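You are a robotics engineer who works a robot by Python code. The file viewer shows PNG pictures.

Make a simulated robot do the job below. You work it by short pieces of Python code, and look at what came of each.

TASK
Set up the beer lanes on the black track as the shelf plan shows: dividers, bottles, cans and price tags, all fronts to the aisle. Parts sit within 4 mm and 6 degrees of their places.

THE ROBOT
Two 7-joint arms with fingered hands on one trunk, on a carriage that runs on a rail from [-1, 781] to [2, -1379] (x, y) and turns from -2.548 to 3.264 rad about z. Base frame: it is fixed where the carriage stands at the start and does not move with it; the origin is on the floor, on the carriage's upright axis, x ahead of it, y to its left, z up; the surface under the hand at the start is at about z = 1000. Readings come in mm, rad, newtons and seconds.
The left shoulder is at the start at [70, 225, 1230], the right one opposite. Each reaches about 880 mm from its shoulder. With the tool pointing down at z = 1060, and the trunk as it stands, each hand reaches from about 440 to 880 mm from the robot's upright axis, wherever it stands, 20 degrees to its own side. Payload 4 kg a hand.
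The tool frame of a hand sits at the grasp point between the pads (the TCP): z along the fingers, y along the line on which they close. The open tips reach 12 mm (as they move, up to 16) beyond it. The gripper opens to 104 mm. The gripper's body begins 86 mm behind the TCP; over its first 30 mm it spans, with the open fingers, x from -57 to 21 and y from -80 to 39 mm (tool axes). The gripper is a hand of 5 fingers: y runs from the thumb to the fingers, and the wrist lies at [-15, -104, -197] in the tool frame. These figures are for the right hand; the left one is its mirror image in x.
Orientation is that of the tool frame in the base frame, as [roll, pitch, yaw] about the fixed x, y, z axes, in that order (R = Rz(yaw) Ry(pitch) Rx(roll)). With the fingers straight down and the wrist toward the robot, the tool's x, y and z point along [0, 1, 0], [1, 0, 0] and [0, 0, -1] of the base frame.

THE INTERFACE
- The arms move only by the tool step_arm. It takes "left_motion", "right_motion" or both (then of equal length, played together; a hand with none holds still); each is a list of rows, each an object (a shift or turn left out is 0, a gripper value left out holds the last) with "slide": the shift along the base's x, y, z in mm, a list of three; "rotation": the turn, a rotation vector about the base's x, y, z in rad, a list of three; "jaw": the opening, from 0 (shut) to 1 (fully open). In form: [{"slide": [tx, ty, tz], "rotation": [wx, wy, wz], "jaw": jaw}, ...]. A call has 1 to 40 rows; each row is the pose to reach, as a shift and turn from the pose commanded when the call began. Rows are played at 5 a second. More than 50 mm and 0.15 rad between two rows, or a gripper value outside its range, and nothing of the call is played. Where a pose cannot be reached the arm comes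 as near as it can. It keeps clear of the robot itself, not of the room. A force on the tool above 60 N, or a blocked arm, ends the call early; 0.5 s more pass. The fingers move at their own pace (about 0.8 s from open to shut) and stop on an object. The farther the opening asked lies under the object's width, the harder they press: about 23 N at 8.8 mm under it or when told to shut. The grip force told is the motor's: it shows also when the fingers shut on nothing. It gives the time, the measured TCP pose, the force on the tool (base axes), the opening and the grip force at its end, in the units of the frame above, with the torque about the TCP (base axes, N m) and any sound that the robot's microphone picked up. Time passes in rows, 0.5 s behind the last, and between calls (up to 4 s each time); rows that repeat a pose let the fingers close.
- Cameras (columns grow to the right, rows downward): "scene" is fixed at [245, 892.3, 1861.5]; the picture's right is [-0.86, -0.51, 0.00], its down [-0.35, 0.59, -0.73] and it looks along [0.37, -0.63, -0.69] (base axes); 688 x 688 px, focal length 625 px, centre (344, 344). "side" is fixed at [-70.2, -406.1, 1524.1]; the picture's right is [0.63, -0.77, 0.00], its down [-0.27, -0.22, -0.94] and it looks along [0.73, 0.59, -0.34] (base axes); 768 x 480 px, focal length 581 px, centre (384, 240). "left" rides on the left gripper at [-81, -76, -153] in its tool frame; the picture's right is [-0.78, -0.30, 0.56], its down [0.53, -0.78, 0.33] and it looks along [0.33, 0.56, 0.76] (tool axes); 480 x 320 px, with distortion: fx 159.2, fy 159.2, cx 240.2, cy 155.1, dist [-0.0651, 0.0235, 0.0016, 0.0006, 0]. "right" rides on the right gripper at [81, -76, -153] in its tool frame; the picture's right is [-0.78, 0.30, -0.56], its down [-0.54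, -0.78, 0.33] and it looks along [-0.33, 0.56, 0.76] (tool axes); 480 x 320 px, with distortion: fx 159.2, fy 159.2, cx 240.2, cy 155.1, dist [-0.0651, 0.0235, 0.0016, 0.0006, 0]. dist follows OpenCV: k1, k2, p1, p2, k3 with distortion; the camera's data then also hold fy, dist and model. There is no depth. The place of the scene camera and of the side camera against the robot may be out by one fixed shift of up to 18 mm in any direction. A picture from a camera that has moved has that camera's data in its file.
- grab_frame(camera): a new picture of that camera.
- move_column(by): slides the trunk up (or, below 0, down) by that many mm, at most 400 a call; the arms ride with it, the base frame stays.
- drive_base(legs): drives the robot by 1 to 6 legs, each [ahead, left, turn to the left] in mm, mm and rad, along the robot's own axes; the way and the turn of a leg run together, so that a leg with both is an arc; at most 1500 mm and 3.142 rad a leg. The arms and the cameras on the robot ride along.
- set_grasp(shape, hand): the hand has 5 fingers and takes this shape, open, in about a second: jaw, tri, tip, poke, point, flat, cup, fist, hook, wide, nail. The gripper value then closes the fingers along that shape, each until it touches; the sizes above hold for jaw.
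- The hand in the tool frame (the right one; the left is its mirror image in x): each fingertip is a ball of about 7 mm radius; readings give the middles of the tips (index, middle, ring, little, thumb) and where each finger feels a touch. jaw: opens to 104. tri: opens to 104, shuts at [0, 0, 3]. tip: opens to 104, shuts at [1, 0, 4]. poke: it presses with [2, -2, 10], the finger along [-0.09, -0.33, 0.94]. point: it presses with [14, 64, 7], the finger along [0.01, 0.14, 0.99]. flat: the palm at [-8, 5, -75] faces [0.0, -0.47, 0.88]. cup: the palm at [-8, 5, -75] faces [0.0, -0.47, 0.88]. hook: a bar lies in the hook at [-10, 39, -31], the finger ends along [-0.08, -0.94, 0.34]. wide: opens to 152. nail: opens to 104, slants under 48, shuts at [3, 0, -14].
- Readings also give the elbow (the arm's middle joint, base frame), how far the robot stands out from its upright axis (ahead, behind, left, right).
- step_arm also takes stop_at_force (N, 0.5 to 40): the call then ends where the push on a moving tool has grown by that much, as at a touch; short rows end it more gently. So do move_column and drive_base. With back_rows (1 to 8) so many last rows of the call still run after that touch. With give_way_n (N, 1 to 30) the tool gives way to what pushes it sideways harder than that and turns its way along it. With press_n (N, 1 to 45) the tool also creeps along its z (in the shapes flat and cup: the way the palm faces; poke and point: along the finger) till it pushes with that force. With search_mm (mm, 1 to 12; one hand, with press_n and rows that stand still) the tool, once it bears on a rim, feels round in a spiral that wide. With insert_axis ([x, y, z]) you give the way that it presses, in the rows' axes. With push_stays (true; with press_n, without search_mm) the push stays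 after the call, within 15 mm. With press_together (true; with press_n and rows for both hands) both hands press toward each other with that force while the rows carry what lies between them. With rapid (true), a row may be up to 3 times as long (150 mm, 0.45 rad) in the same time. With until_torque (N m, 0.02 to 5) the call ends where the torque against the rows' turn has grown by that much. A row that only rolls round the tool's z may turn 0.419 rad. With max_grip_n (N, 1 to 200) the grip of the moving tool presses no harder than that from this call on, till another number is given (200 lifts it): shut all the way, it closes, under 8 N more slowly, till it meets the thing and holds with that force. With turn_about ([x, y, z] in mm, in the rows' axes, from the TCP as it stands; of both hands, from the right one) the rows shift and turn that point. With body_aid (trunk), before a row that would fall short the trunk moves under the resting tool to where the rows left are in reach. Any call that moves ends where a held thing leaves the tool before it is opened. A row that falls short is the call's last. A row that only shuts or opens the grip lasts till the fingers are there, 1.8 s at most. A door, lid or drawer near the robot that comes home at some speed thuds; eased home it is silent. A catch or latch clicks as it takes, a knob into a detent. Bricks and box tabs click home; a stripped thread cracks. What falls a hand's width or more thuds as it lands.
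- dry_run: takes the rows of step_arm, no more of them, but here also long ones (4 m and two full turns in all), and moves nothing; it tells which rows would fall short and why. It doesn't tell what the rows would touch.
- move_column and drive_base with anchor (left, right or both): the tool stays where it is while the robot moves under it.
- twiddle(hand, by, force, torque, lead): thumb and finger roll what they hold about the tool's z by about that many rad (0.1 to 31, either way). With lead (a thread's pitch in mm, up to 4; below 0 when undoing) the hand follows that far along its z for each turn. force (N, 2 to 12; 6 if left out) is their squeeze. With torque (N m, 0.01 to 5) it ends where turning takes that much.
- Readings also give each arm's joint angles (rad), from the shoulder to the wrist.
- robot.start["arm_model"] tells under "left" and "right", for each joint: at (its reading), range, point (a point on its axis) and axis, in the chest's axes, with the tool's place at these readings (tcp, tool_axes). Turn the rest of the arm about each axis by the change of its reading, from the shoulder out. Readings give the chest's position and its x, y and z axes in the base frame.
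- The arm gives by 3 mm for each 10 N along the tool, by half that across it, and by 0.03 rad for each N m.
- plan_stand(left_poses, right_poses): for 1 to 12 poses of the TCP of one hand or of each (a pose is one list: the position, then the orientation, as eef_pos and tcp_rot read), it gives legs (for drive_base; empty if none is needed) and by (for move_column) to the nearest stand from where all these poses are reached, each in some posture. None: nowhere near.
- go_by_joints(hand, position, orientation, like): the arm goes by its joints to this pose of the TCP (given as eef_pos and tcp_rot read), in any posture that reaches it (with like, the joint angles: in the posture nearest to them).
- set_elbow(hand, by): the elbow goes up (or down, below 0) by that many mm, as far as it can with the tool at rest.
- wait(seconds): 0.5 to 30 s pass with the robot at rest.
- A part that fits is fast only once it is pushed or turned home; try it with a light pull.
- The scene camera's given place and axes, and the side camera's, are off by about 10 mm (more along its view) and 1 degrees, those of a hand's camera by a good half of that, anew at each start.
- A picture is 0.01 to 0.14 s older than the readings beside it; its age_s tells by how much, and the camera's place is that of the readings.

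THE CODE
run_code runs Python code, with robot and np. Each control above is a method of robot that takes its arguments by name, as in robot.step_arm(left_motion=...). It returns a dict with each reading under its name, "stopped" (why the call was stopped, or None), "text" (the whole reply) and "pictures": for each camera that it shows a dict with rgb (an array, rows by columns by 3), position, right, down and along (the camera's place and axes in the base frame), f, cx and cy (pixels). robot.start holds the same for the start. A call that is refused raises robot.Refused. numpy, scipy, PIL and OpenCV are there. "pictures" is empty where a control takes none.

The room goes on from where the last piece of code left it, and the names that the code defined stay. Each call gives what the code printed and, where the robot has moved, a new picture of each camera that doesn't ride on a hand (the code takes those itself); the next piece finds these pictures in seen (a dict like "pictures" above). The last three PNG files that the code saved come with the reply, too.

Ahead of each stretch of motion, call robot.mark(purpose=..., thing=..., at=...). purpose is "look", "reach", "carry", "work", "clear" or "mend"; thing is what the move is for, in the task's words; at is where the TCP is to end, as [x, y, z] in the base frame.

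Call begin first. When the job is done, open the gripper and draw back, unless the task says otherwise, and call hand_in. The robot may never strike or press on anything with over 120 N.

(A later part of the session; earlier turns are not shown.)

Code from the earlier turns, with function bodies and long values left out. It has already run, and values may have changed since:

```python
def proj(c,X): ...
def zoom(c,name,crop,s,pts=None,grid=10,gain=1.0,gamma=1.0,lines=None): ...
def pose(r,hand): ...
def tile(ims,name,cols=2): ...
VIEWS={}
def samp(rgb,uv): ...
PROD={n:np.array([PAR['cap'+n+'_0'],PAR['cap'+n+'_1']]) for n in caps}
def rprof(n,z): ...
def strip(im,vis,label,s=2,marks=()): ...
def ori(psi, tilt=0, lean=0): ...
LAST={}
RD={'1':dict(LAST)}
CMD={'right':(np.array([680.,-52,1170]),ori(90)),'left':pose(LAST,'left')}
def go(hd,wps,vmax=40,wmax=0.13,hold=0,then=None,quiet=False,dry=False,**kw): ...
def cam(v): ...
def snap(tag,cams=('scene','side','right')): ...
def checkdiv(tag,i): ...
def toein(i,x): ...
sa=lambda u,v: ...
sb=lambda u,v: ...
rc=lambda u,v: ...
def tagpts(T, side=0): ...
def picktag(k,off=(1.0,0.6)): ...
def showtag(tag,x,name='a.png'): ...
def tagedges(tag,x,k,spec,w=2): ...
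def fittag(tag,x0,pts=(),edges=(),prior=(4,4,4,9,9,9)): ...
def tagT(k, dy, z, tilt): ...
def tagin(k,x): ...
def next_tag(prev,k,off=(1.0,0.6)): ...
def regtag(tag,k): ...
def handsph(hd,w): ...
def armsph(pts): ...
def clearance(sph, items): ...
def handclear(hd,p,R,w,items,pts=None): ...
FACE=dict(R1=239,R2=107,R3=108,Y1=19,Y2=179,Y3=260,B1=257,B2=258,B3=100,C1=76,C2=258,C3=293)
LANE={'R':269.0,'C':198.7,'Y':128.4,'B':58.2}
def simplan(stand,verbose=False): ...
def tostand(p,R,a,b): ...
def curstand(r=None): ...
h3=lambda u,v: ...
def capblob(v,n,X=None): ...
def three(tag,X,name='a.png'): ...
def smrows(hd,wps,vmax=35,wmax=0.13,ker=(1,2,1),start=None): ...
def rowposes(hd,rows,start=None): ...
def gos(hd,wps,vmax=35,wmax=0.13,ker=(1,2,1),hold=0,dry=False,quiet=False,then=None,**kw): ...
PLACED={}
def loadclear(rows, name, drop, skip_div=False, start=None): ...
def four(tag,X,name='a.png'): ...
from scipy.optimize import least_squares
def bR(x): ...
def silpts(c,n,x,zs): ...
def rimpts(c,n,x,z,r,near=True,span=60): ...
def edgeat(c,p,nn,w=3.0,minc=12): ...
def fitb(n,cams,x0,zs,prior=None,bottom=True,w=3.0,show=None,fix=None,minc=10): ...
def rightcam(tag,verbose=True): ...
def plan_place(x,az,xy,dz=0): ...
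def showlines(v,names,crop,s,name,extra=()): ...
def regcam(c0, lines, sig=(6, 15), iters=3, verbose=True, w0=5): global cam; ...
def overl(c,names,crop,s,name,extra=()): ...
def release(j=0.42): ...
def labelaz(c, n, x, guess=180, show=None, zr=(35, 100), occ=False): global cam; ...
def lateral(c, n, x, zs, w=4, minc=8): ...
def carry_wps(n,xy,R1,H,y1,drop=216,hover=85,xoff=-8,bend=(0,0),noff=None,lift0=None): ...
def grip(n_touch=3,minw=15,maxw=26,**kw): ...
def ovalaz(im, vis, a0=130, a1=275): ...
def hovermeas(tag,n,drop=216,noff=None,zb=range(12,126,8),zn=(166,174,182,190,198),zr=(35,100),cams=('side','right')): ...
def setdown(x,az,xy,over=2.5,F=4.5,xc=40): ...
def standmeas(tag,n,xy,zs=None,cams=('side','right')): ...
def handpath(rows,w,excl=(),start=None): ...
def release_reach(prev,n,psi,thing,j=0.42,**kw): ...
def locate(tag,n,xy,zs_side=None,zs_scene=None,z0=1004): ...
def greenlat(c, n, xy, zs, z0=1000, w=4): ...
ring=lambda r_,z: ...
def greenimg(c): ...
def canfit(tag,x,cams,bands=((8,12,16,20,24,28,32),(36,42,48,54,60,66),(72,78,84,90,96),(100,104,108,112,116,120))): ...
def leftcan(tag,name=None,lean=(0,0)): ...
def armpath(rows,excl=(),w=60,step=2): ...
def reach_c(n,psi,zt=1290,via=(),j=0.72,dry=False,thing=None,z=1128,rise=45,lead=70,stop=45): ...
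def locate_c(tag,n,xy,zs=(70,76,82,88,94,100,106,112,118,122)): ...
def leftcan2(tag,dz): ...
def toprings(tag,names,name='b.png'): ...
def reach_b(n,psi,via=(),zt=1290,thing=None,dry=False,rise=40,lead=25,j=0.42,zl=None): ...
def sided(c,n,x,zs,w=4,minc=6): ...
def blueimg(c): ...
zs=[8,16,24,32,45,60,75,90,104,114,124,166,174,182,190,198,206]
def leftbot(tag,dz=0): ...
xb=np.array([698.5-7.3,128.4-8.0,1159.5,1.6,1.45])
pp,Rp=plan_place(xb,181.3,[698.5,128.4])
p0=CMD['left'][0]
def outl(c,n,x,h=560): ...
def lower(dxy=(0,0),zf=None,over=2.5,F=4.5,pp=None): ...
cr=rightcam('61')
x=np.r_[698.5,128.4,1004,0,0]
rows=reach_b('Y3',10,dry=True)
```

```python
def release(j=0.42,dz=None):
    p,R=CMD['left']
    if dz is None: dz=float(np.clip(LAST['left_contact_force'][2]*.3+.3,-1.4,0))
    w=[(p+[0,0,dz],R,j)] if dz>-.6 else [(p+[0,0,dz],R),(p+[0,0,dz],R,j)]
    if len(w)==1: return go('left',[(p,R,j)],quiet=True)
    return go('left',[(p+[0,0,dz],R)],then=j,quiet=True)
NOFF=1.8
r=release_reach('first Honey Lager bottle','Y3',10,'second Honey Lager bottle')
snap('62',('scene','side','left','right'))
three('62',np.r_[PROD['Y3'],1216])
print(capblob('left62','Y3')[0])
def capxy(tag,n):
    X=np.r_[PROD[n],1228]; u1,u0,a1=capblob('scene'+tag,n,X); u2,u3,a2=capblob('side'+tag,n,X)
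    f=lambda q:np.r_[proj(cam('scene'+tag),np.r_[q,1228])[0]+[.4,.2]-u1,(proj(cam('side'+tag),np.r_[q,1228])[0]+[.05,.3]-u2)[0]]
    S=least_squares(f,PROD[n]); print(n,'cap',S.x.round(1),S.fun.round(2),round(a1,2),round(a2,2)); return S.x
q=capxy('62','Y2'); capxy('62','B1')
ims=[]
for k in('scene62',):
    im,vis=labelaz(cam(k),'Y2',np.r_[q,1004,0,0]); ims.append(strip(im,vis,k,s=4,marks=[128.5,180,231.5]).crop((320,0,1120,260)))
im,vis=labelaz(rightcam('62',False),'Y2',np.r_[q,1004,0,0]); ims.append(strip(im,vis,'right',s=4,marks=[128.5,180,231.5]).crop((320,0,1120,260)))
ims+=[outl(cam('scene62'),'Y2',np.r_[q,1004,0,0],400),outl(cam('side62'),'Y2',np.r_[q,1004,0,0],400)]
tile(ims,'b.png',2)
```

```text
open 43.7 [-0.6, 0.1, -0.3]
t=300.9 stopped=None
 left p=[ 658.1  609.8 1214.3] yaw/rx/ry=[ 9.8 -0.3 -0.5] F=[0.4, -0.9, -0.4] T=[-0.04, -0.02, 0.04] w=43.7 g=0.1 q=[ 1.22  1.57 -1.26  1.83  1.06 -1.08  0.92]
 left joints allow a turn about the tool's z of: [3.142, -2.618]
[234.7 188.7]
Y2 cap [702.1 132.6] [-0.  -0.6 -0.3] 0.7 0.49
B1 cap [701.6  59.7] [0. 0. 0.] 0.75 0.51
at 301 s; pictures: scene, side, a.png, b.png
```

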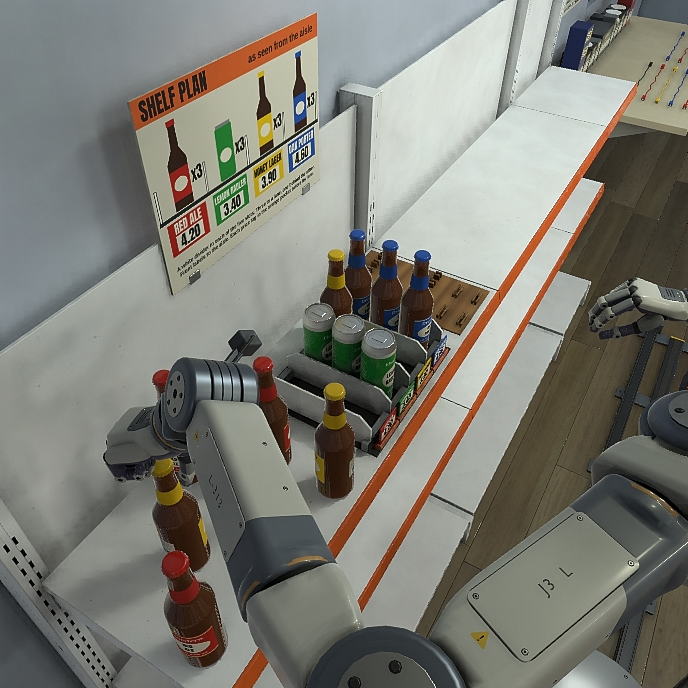

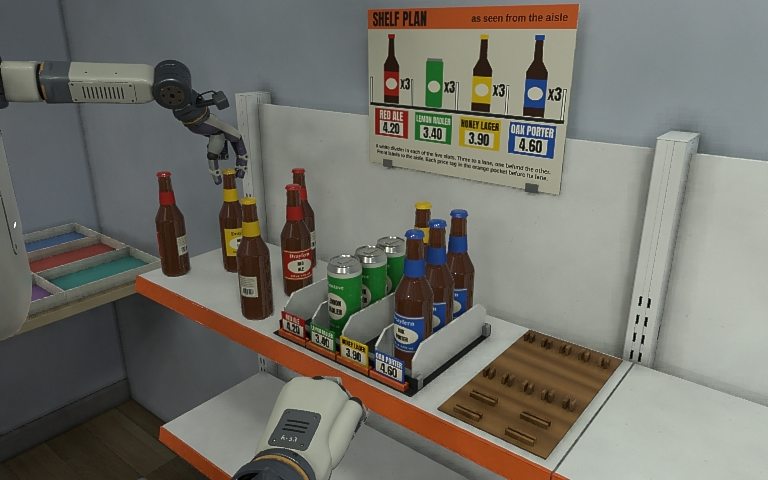

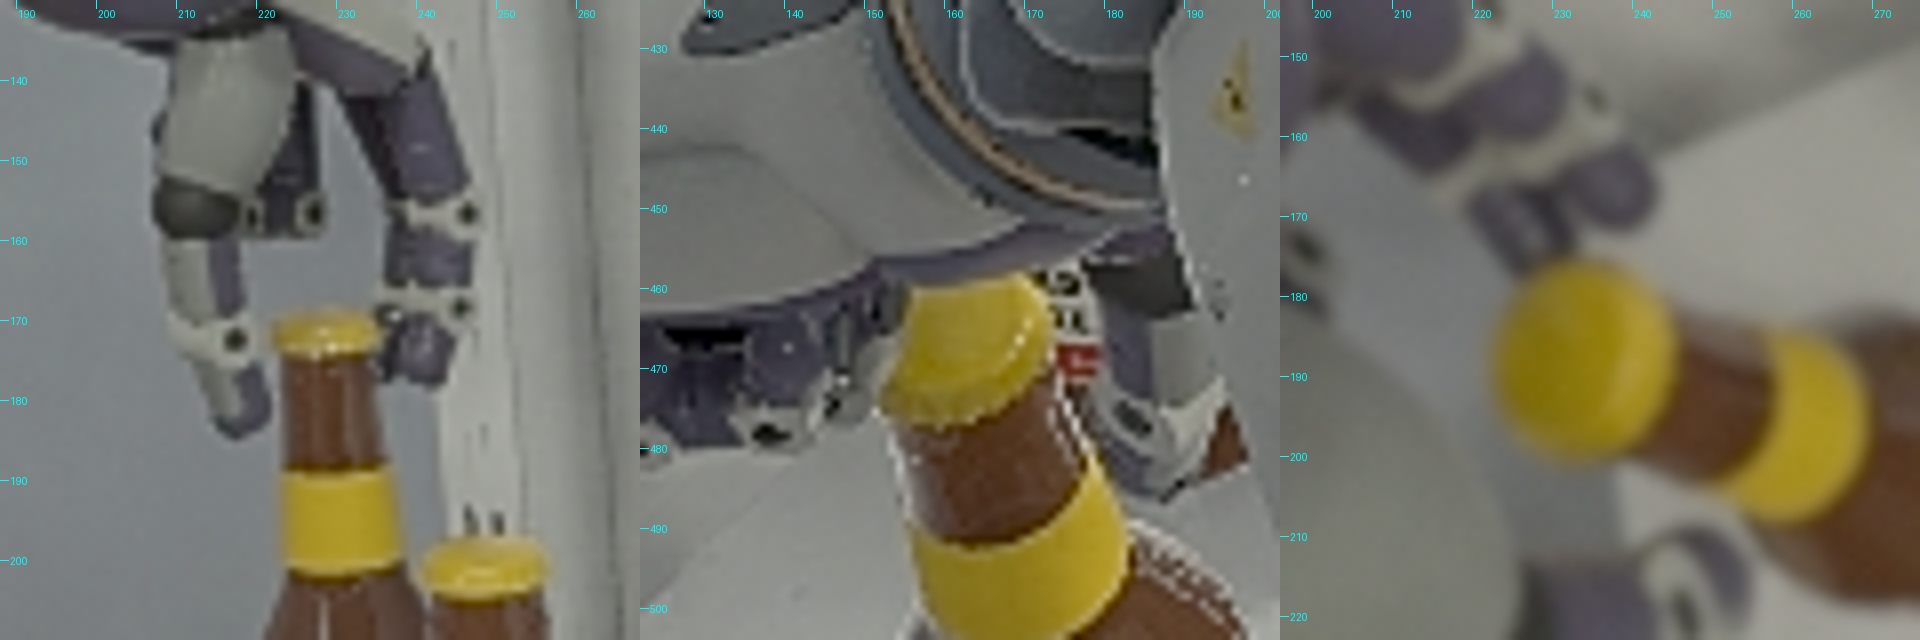

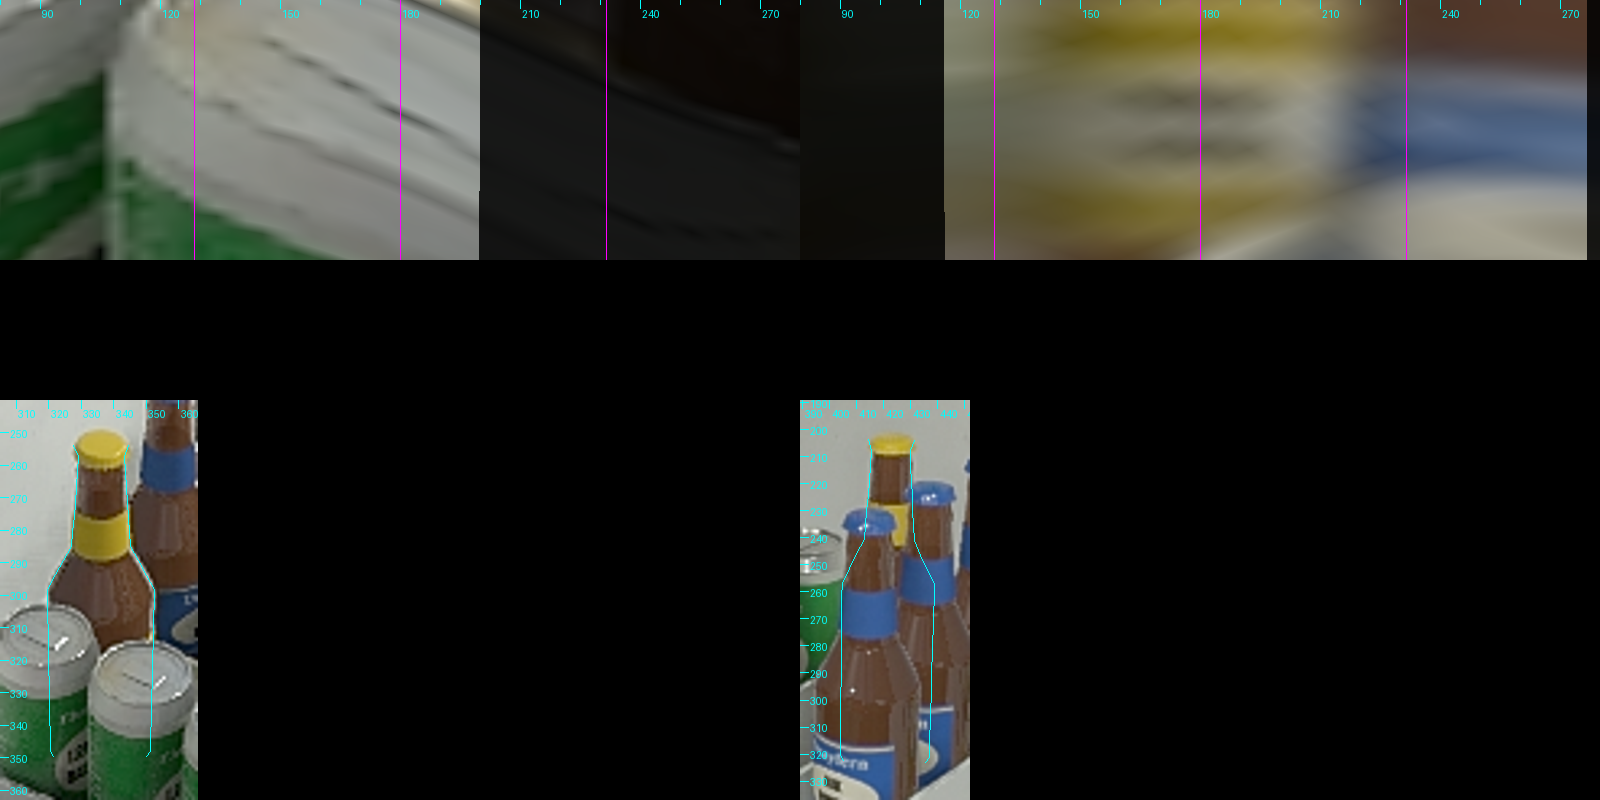

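```python
x=np.r_[701.5,131,1004,0,0]; cr=rightcam('62')
z2=[100,110,120,126,166,174,182,190,198,204,210,215]
print(z2)
for nm,c in(('side',cam('side62')),('scene',cam('scene62')),('right',cr)):
    a,b=sided(blueimg(c),'Y2',x,z2,w=3); print(nm,'R',a.round(1).tolist()); print(nm,'L',b.round(1).tolist())
def capview(c,xy,z0=1004,s=20):
    a=np.radians(np.arange(0,361,10)); L=[proj(c,np.c_[xy[0]+rr*np.cos(a),xy[1]+rr*np.sin(a),z0+z+0*a]) for rr,z in((14.5,220),(13,227),(15.9,162))]
    u=proj(c,np.r_[xy,z0+195])[0].astype(int); return zoom(c,None,(u[0]-18,u[1]-26,u[0]+18,u[1]+26),12,lines=L,gamma=.7)
tile([capview(cam('side62'),x[:2]),capview(cam('side62'),PROD['B1']),capview(cam('scene62'),x[:2]),capview(cam('scene62'),PROD['B1'])],'a.png',4)
```

```text
right 22 [-0.9, 1.7, 2.2, -4.0, 1.8, 2.6] rms 0.13
[100, 110, 120, 126, 166, 174, 182, 190, 198, 204, 210, 215]
side R [nan, -1.8, nan, nan, nan, nan, -5.7, 5.0, -2.7, -0.9, 0.5, -0.6]
side L [nan, nan, nan, 5.2, -2.7, nan, -0.6, 0.3, -0.0, 0.3, -0.3, 0.2]
scene R [-3.6, -3.9, -2.7, -2.6, -3.0, -2.6, -3.3, -3.4, -2.8, -2.4, -2.1, -1.8]
scene L [nan, nan, -0.4, -0.4, -1.8, -2.0, -1.1, -1.2, -0.4, -0.6, -1.2, -1.4]
right R [nan, nan, nan, nan, -0.3, -0.1, -0.5, -1.4, -1.8, -1.8, -1.3, -0.8]
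right L [1.5, 1.9, 1.8, 2.2, -0.1, -0.2, -0.1, 0.8, 1.5, 1.3, 0.9, 0.5]
at 301 s; pictures: a.png
```

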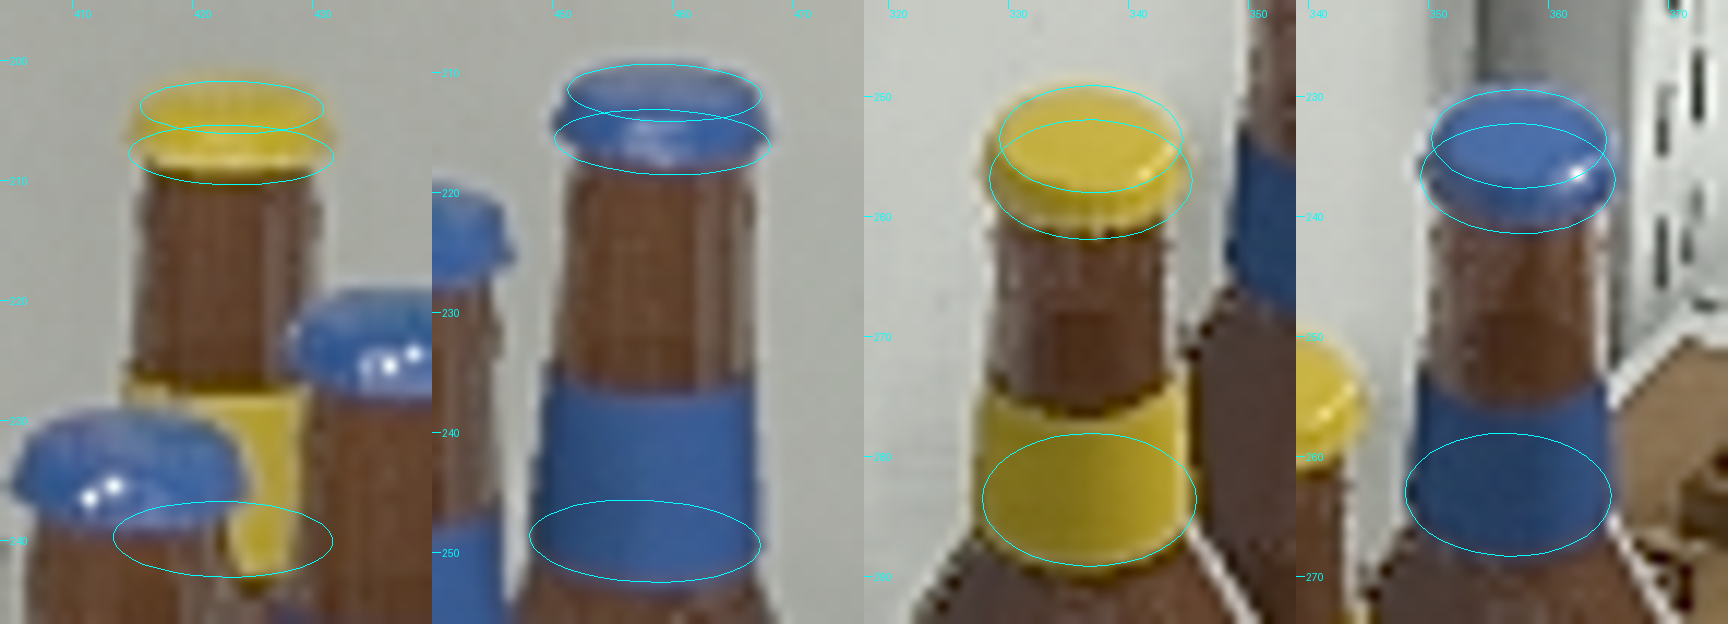

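```python
PROD['Y2']=np.array([702.6,131.8])
def chroma(rgb):
    a=np.asarray(rgb,float); s=a.sum(-1,keepdims=True)+25; f=a/s
    return np.stack([f[...,0]-f[...,2],f[...,1]-f[...,0],np.log(s[...,0])*.12],-1)
def inhand(t0,t1,n,sag=0.8,verbose=True):
    # shift of the held thing in the tool frame between two pictures of the left hand camera
    c=cam('left'+t0); p,R=pose(RD[t0],'left'); sh=np.array([234.7,188.5])-proj(c,p+R@[0,0.5,-8])[0]
    top=216 if n[0]!='C' else 128
    A=chroma(VIEWS['left'+t0][1]['rgb']); B=chroma(VIEWS['left'+t1][1]['rgb']); out=[]
    pr=lambda X:proj(c,p+X@R.T)+sh
    cd=R.T@(c['position']-p); a0=np.arctan2(cd[1],cd[0])
    for zs_,span in (((range(150,200,2),65),(range(24,104,3),62)) if n[0]!='C' else ((range(112,136,2),60),(range(30,100,3),60))):
        an=a0+np.radians(np.arange(-span,span+1,5)); X=np.array([[rprof(n,z)*np.cos(a),.5+rprof(n,z)*np.sin(a),top-z] for z in zs_ for a in an])
        U=pr(X); a=samp(A,U); a=a-a.mean(0)
        def res(y):
            b=samp(B,pr(X+[y[0],y[1],sag])); b=b-b.mean(0); g=(a*b).sum(0)/(b*b).sum(0)
            return (a-b*g).ravel()
        S=min((least_squares(res,y0,diff_step=None,x_scale=1,loss='soft_l1',f_scale=.03,jac=lambda y:np.stack([(res(y+d)-res(y-d))/.8 for d in np.eye(2)*.4],1)) for y0 in(np.array([0.,0]),np.array([-4.,-3]))),key=lambda s:s.cost)
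        out.append((np.mean(list(zs_)),S.x))
    (z1,d1),(z2,d2)=out; sl=(d2-d1)/(z2-z1); bot=d2-sl*z2; nk=d2+sl*(top-z2)
    if verbose: print('in hand: upper',d1.round(1),'label',d2.round(1),'-> grip',nk.round(1),'foot',bot.round(1))
    return nk,bot
for a,b,n in(('36','38','B1'),('36','39','B1'),('41','42','B2'),('41','43','B2'),('44','45','B3'),('44','46','B3'),('58','59','Y2'),('58','60','Y2'),('58','61','Y2'),('47','48','C1'),('47','49','C1'),('51','52','C2')):
    print(a,b,n,end=' '); inhand(a,b,n)
p0,R0=CMD['left']; R1=ori(10+180-FACE['Y3']-2)
t=np.r_[636.6-7,LANE['Y'],1216+160]-R1[:,1]*1
wps=[(p0+[0,0,10],R0,None,12),(p0+[0,0,170],R0),(p0+[-5,-60,250],ori(2)),([643,350,1466],ori(-38)),(np.r_[t[0]+2,t[1]+55,1402],ori(-67)),(t,R1,None,24)]
rows=gos('left',wps,vmax=40,ker=(1,2,2,1),dry=True); print(loadclear(rows,'Y3',216),handpath(rows,20,('Y3',)))
```

```text
36 38 B1 in hand: upper [0.5 0.5] label [ 1.9 -0.8] -> grip [0. 1.] foot [ 2.6 -1.5]
36 39 B1 in hand: upper [0.2 0.5] label [ 0.3 -1.3] -> grip [0.1 1.2] foot [ 0.4 -2.2]
41 42 B2 in hand: upper [ 0.8 -0.1] label [ 0.2 -1.6] -> grip [1.1 0.5] foot [-0.1 -2.4]
41 43 B2 in hand: upper [ 1.  -0.3] label [ 0.4 -2.1] -> grip [1.2 0.4] foot [ 0.1 -3.1]
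44 45 B3 in hand: upper [ 0.3 -1.1] label [ 0.6 -1.7] -> grip [ 0.2 -0.9] foot [ 0.8 -2. ]
44 46 B3 in hand: upper [ 0.2 -1.8] label [ 0.4 -2.1] -> grip [ 0.1 -1.7] foot [ 0.5 -2.3]
58 59 Y2 in hand: upper [-1.5 -0.4] label [-6.9 -1.1] -> grip [ 0.5 -0.2] foot [-10.   -1.4]
58 60 Y2 in hand: upper [-2.  -0.6] label [-7.8 -0.4] -> grip [ 0.2 -0.6] foot [-11.1  -0.3]
58 61 Y2 in hand: upper [-0.5 -0.5] label [-5.  -1.6] -> grip [ 1.2 -0.1] foot [-7.6 -2.3]
47 48 C1 in hand: upper [ 0.3 -3.3] label [-2.2 -1.1] -> grip [ 0.5 -3.4] foot [-4.8  1.3]
47 49 C1 in hand: upper [ 0.2 -2.4] label [ 2.6 -1.1] -> grip [-0.  -2.5] foot [5.3 0.3]
51 52 C2 in hand: upper [-0.7 -2.1] label [-0.5 -2.4] -> grip [-0.7 -2.1] foot [-0.4 -2.8]
23 every row is in reach
left fingertips at the last pose, as now bent (base frame): [[630.0, 99.0, 1372.0], [646.0, 104.0, 1371.0], [651.0, 143.0, 1431.0], [662.0, 148.0, 1437.0], [620.0, 157.0, 1372.0]]
[('C2', 16), ('R1', 21), ('B2', 21), ('Y2', 23)] (84.9, 'R3', 'row', 0, 'last', 139.7, 'B2')
at 301 s; pictures: scene, side
```

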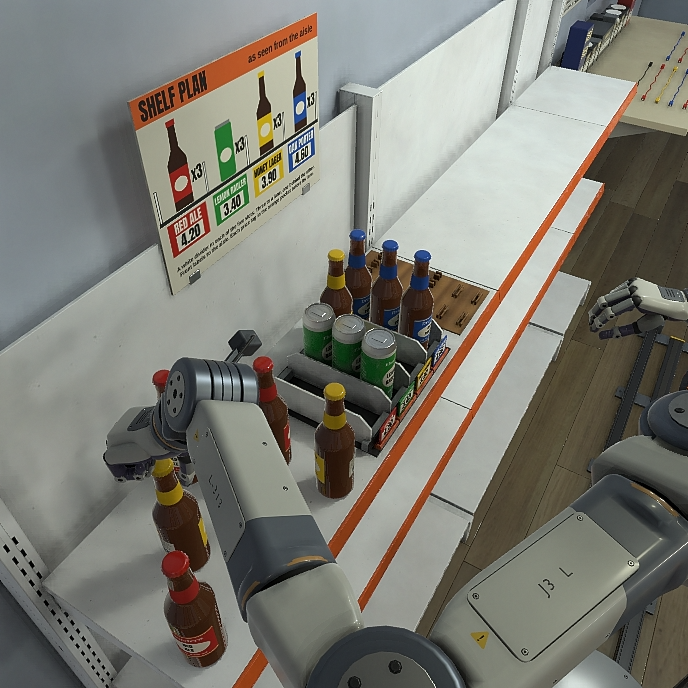

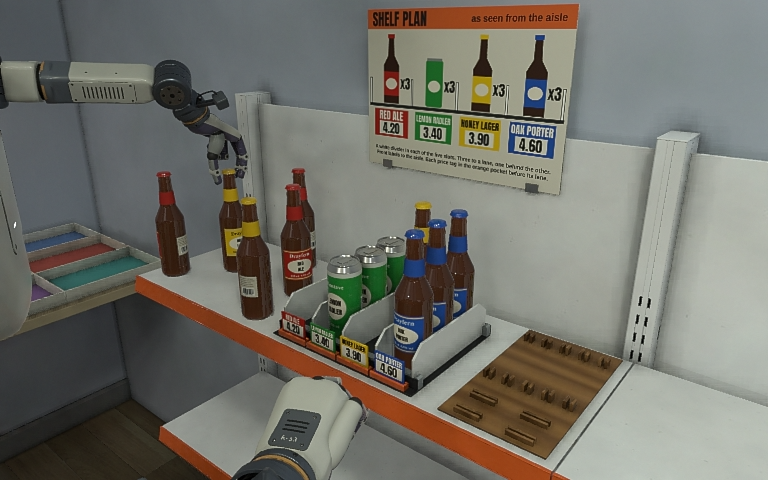

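```python
def touchc(r=None):
    T=np.array([t for t in (r or LAST)['left_touch'] if t is not None])[:,:2]
    S=least_squares(lambda y:np.linalg.norm(T-y[:2],axis=1)-y[2],[0,0,13]); return S.x.round(1)
def hover2(tag,t0,n,**kw):
    x,out=hovermeas(tag,n,noff=1,**kw); nk,bot=inhand(t0,tag,n); p,R=CMD['left']; pr,Rr=pose(LAST,'left')
    print('touch centre',touchc(),'read-cmd',(pr-p).round(1),'model foot',x[:3].round(1))
    print('foot-grip in the base frame: hand camera',(R@np.r_[bot-nk,0])[:2].round(1),'hand tilt',((Rr-R)[:,2]*216)[:2].round(1))
    return x,out
if grip(minw=13):
    robot.mark(purpose='carry',thing='second Honey Lager bottle to the middle of its lane',at=[636.6,LANE['Y'],1220])
    r=gos('left',wps,vmax=40,ker=(1,2,2,1),hold=1)
    x,out=hover2('63','62','Y3',cams=('side','right','scene'))
    tile([leftbot('62'),leftbot('63')],'b.png')
```

```text
grip w=20.4 g=14.0 [[-5.7, 12.0, 3.9], [6.5, 11.9, 3.6], None, None, [-0.3, -12.3, 3.1]] [1.2, 0.6, 1.2]
t=308.3 stopped=None
 left p=[ 628.2  129.1 1374.5] yaw/rx/ry=[-71.8  -0.1   0.3] F=[0.0, 0.0, -5.5] T=[0.01, 0.0, 0.01] w=16.9 g=20.0 q=[ 1.54  0.49 -1.07  1.36  1.48 -1.39 -0.07]
 left_touch: [[-6.6, 11.3, 3.4], [6.9, 12.8, 4.7], None, None, [0.3, -11.4, 3.1]]
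 left joints allow a turn about the tool's z of: [1.222, -2.618]
side dir [0.61, -0.79] low/mid/top [np.float64(-1.9), np.float64(-1.9), np.float64(-0.6)] width [np.float64(0.9), np.float64(-0.9), np.float64(0.5)] [(6, 7), (8, 8), (5, 5)]
right dir [0.31, -0.95] low/mid/top [np.float64(-1.7), np.float64(-2.3), np.float64(0.6)] width [np.float64(0.1), np.float64(0.8), np.float64(8.1)] [(7, 7), (8, 8), (5, 5)]
scene dir [-0.89, -0.45] low/mid/top [np.float64(nan), np.float64(-0.2), np.float64(0.3)] width [np.float64(nan), np.float64(3.1), np.float64(-0.6)] [(7, 0), (8, 5), (5, 5)]
oval (np.float64(130.0), np.float64(231.25))
in hand: upper [-2.2  0.2] label [-4.1  0.3] -> grip [-1.5  0.2] foot [-5.1  0.3]
touch centre [ 1.3  1.3 12.8] read-cmd [-1.1 -0.3 -1.5] model foot [ 629.6  128.4 1160. ]
foot-grip in the base frame: hand camera [-3.4 -1.3] hand tilt [-1.  -0.5]
at 308 s; pictures: scene, side, a.png, b.png
```

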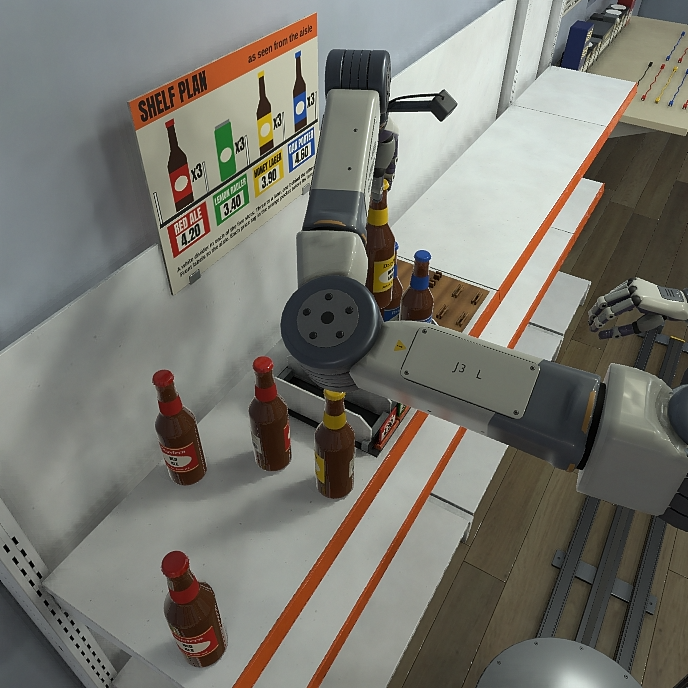

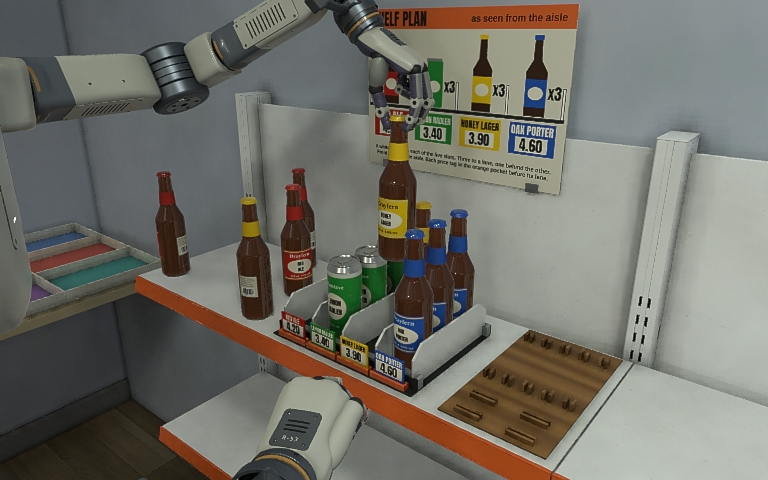

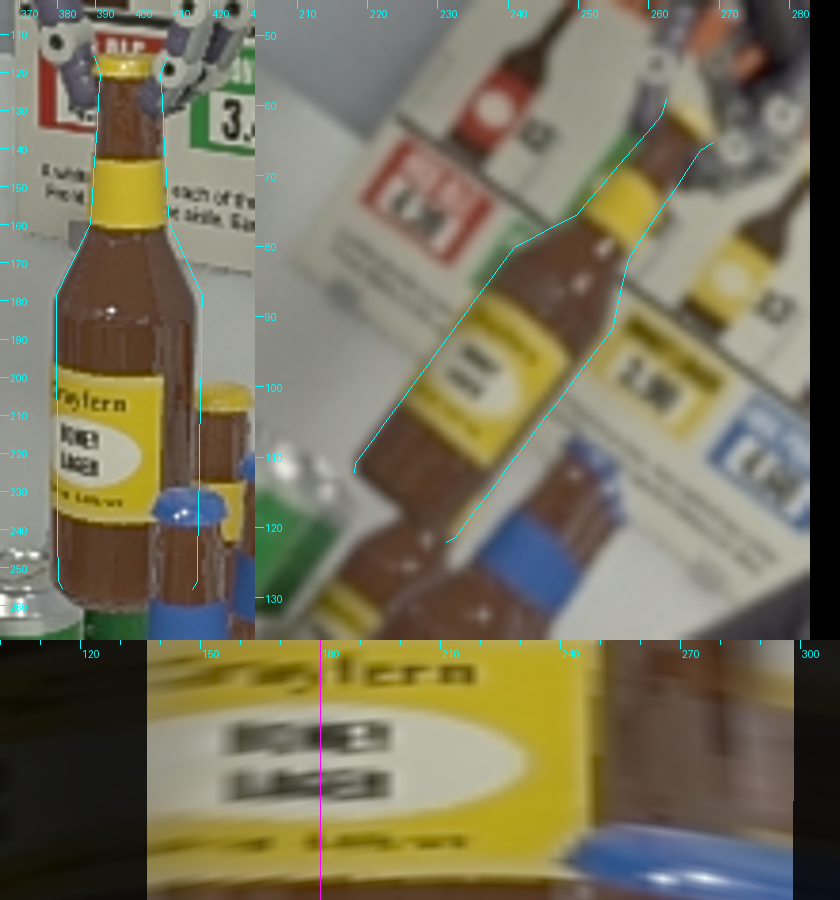

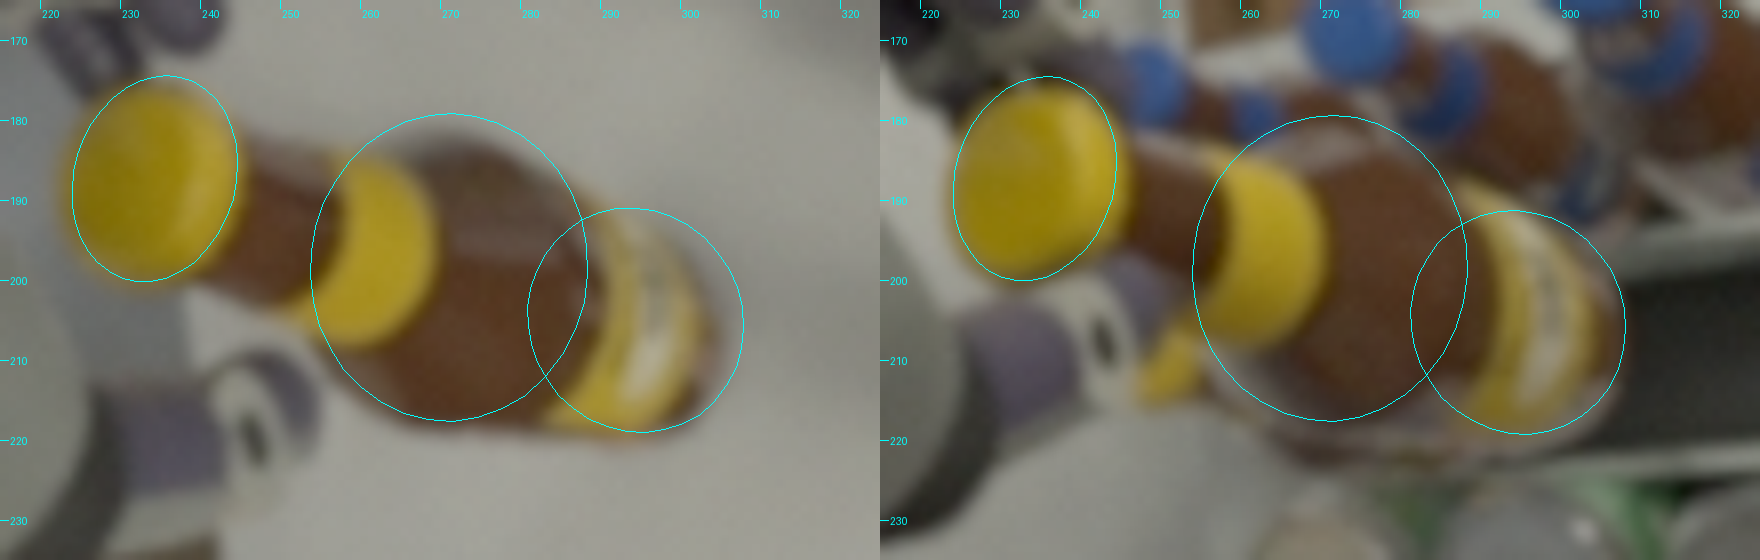

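```python
z3=[10,20,30,45,60,75,90,104,114,124,166,174,182,190,198,206]
a,b=sided(cam('scene63'),'Y3',x,z3,w=3); print(a.round(1).tolist(),b.round(1).tolist())
a,b=sided(cam('scene45'),'B3',np.r_[560.9,54.6,1084.3,0.7,0.48],z3,w=3); print(a.round(1).tolist(),b.round(1).tolist())
outl(cam('scene63'),'Y3',x,900).save('a.png')
```

```text
[1.2, 0.6, -3.5, -3.2, -2.3, -0.5, 4.9, 5.1, -0.4, 0.6, 1.0, 1.1, -0.4, -0.3, -0.3, -0.1] [nan, nan, nan, nan, nan, nan, -2.9, -3.5, -2.0, nan, 1.1, 0.4, 1.0, 0.5, 0.9, 1.4]
[-1.8, -1.2, -1.6, -3.7, -3.2, -2.0, -4.6, -0.8, -0.7, -1.1, 0.0, nan, nan, nan, nan, nan] [3.1, 2.6, 2.4, 2.3, 1.5, 2.4, 1.7, 1.7, 1.2, 1.3, -0.3, -0.4, -0.6, -0.6, nan, nan]
at 308 s; pictures: a.png
```

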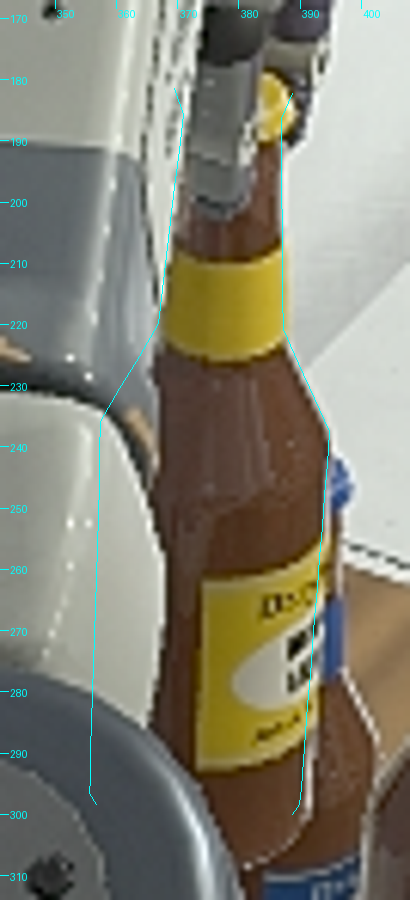

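```python
def setdown2(x,az,xy,over=2.3,F=4.5):
    # from the high hover: right it and sink to just over the dividers, then go on with the force stop
    pp,Rp=plan_place(np.array(x,float),az,xy); p0=CMD['left'][0]; dx=p0[0]-pp[0]
    r=go('left',[(np.r_[pp[0]+dx*.9,pp[1],p0[2]-16],Rp,None,10),(pp+[dx*.7,0,76],Rp,None,20)],wmax=.03,quiet=True)
    assert r['stopped'] is None
    w=[(pp+[dx*.35,0,46],Rp,None,12),(pp+[0,0,22],Rp,None,10),(pp+[0,0,6],Rp,None,9),(pp+[0,0,-over],Rp,None,2.2)]
    r=go('left',w,wmax=.04,stop_at_force=F,quiet=True)
    p,R=pose(r,'left'); print('plan',pp,'read',p,r['left_contact_force'],'w',r['left_width'],(r['stopped'] or '')[:18])
    if r['stopped'] is not None and p[2]<pp[2]+8: CMD['left']=(np.r_[pp[:2],p[2]],Rp)
    return r,pp
r,pp=setdown2([626.1,129.2,1158.8,0.75,-0.15],179,[636.4,128.4])
snap('64',('scene','side','left','right')); inhand('62','64','Y3')
x=np.r_[636.6,128.4,1004,0,0]
for nm,c in(('side',cam('side64')),('scene',cam('scene64'))):
    a,b=sided(blueimg(c),'Y3',x,z2,w=3); print(nm,'R',a.round(1).tolist()); print(nm,'L',b.round(1).tolist())
tile([outl(cam('side64'),'Y3',x,800),outl(cam('scene64'),'Y3',x,800),outl(rightcam('64'),'Y3',x,800)],'a.png',3)
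```

```text
plan [ 636.7  129.1 1221.2] read [ 636.5  130.1 1220.1] [-0.5, -0.1, -2.8] w 16.9 
in hand: upper [-3.5  0.7] label [13.1 -7.9] -> grip [-9.8  3.9] foot [ 22.6 -12.8]
side R [3.9, 0.5, nan, nan, nan, -4.9, 1.5, 5.2, -3.5, 3.7, 0.2, -1.4]
side L [0.7, -0.6, 0.1, 0.1, nan, -1.5, -1.7, -0.6, 0.0, -0.2, -0.2, 0.6]
scene R [0.8, 1.0, 1.3, 1.0, -0.3, -0.8, -0.7, -0.4, -1.9, -1.0, -0.0, -0.6]
scene L [-2.8, 4.2, -5.4, 2.3, nan, nan, nan, -3.3, nan, -2.9, -3.4, nan]
right 12 [-1.1, 1.1, 2.3, -3.9, 2.2, 3.4] rms 0.15
at 314 s; pictures: scene, side
```

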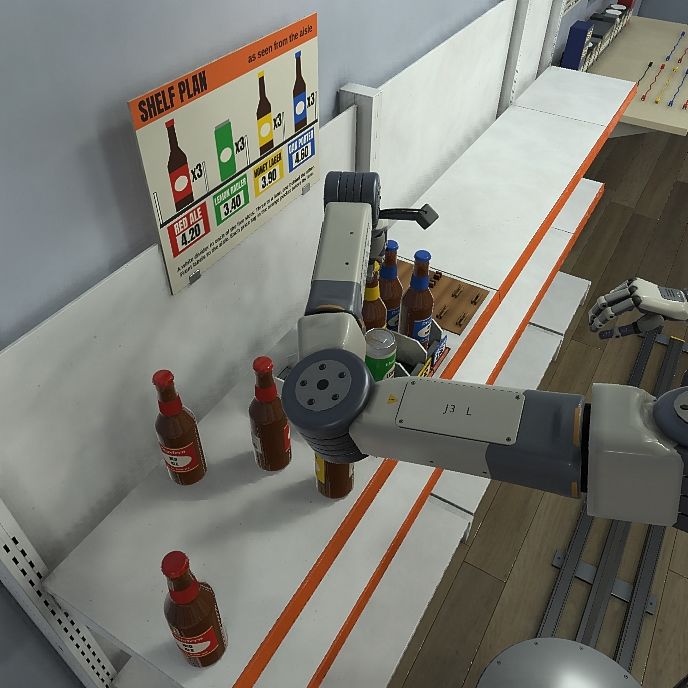

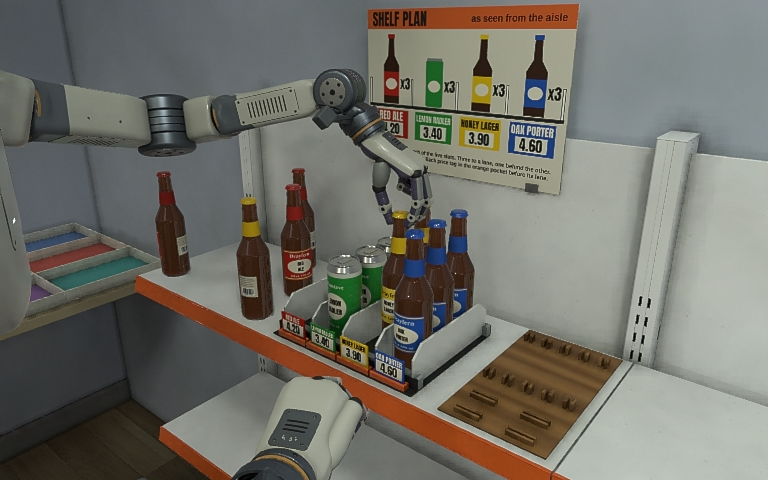

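```python
for nm,c in(('side',cam('side64')),('scene',cam('scene64'))):
    a,b=sided(c,'Y3',x,z2,w=3); print(nm,'R',a.round(1).tolist()); print(nm,'L',b.round(1).tolist())
tile([outl(cam('side64'),'Y3',x,800),outl(cam('scene64'),'Y3',x,800),outl(rightcam('64'),'Y3',x,800)],'b.png',3)
tile([leftbot('63'),leftbot('64')],'c.png')
```

```text
side R [4.0, 0.5, nan, nan, nan, nan, 1.5, 5.1, -3.2, 3.7, 0.2, -1.3]
side L [0.7, -0.7, 0.1, 0.1, nan, -1.7, -2.0, -0.6, 0.0, -0.2, -0.3, 0.5]
scene R [0.8, 0.8, 1.3, 1.0, -0.9, -0.9, -0.8, -0.4, -1.9, -1.0, -0.0, -1.3]
scene L [-2.9, 4.2, -5.4, 2.3, nan, nan, nan, -3.3, nan, -2.9, -3.4, nan]
right 12 [-1.1, 1.1, 2.3, -3.9, 2.2, 3.4] rms 0.15
at 314 s; pictures: c.png
```

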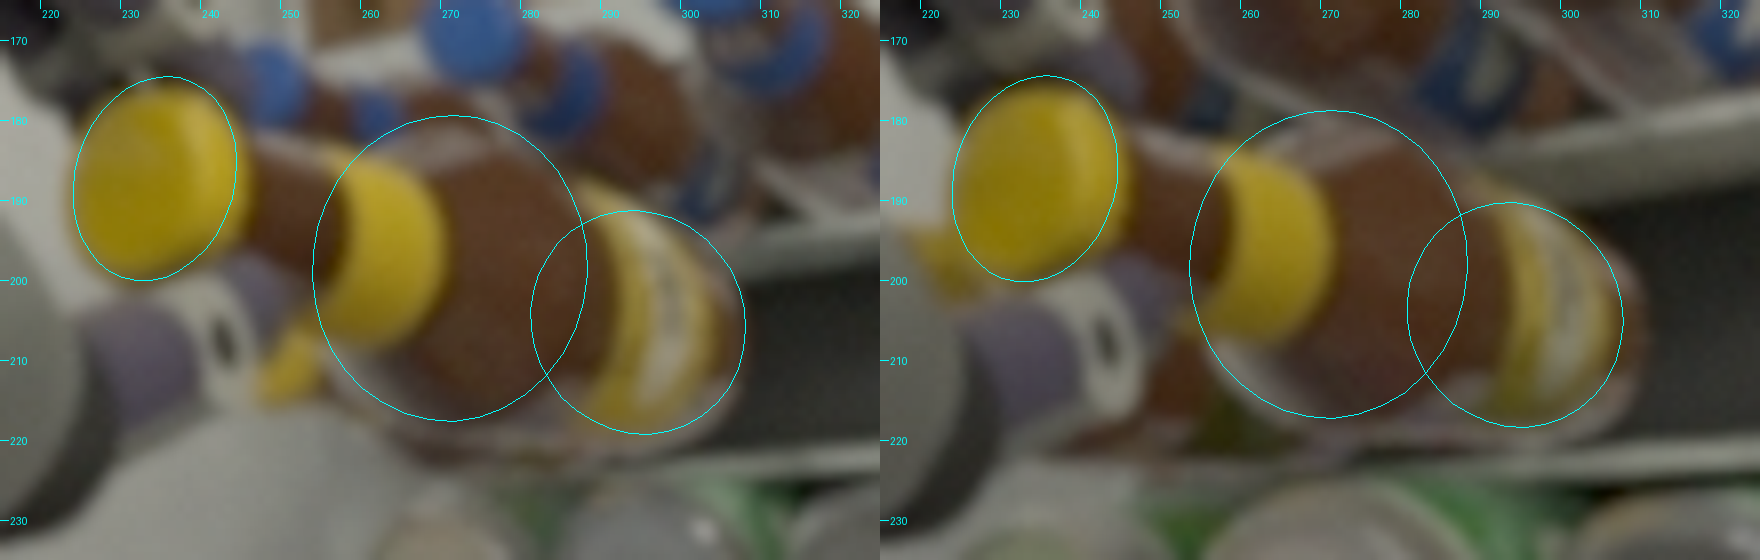

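```python
robot.mark(purpose='mend',thing='second Honey Lager bottle, foot 5 mm too far forward',at=[639,129,1220])
p0,R0=CMD['left']
r=go('left',[(p0+[2,0,5],R0)],vmax=3,hold=1,quiet=True); print(r['left_eef_pos'],r['left_contact_force'],r['left_touch'])
snap('65',('scene','side','left','right'))
x=np.r_[636.6,128.4,1006.5,0,0]
for nm,c in(('side',cam('side65')),('scene',cam('scene65'))):
    a,b=sided(c,'Y3',x,z2,w=3); print(nm,'R',a.round(1).tolist()); print(nm,'L',b.round(1).tolist())
tile([leftbot('64'),leftbot('65')],'c.png')
ims=[outl(cam('side65'),'Y3',x,700),outl(cam('scene65'),'Y3',x,700)]; print([i.size for i in ims]); tile(ims,'d.png',2)
```

```text
[638.1, 128.9, 1222.6] [-0.1, 0.1, -5.1] [[-6.4, 10.8, 4.9], [5.7, 12.1, 6.4], None, None, [-0.1, -11.7, 2.9]]
side R [nan, 0.4, nan, nan, nan, nan, 1.3, 4.7, 0.5, 3.1, 2.2, 1.3]
side L [3.8, 1.9, 1.8, 1.9, nan, -0.1, -0.4, 2.0, 1.9, 2.5, 2.5, 3.7]
scene R [-3.0, -3.2, -2.4, -2.7, -2.8, -2.9, -4.3, -2.5, -3.5, -3.6, -2.0, -3.1]
scene L [-4.3, 5.0, -1.4, 2.2, 4.7, 5.2, 4.7, 5.4, 4.6, -4.7, 5.1, 4.6]
[(292, 700), (352, 700)]
at 315 s; pictures: scene, side, c.png, d.png
```

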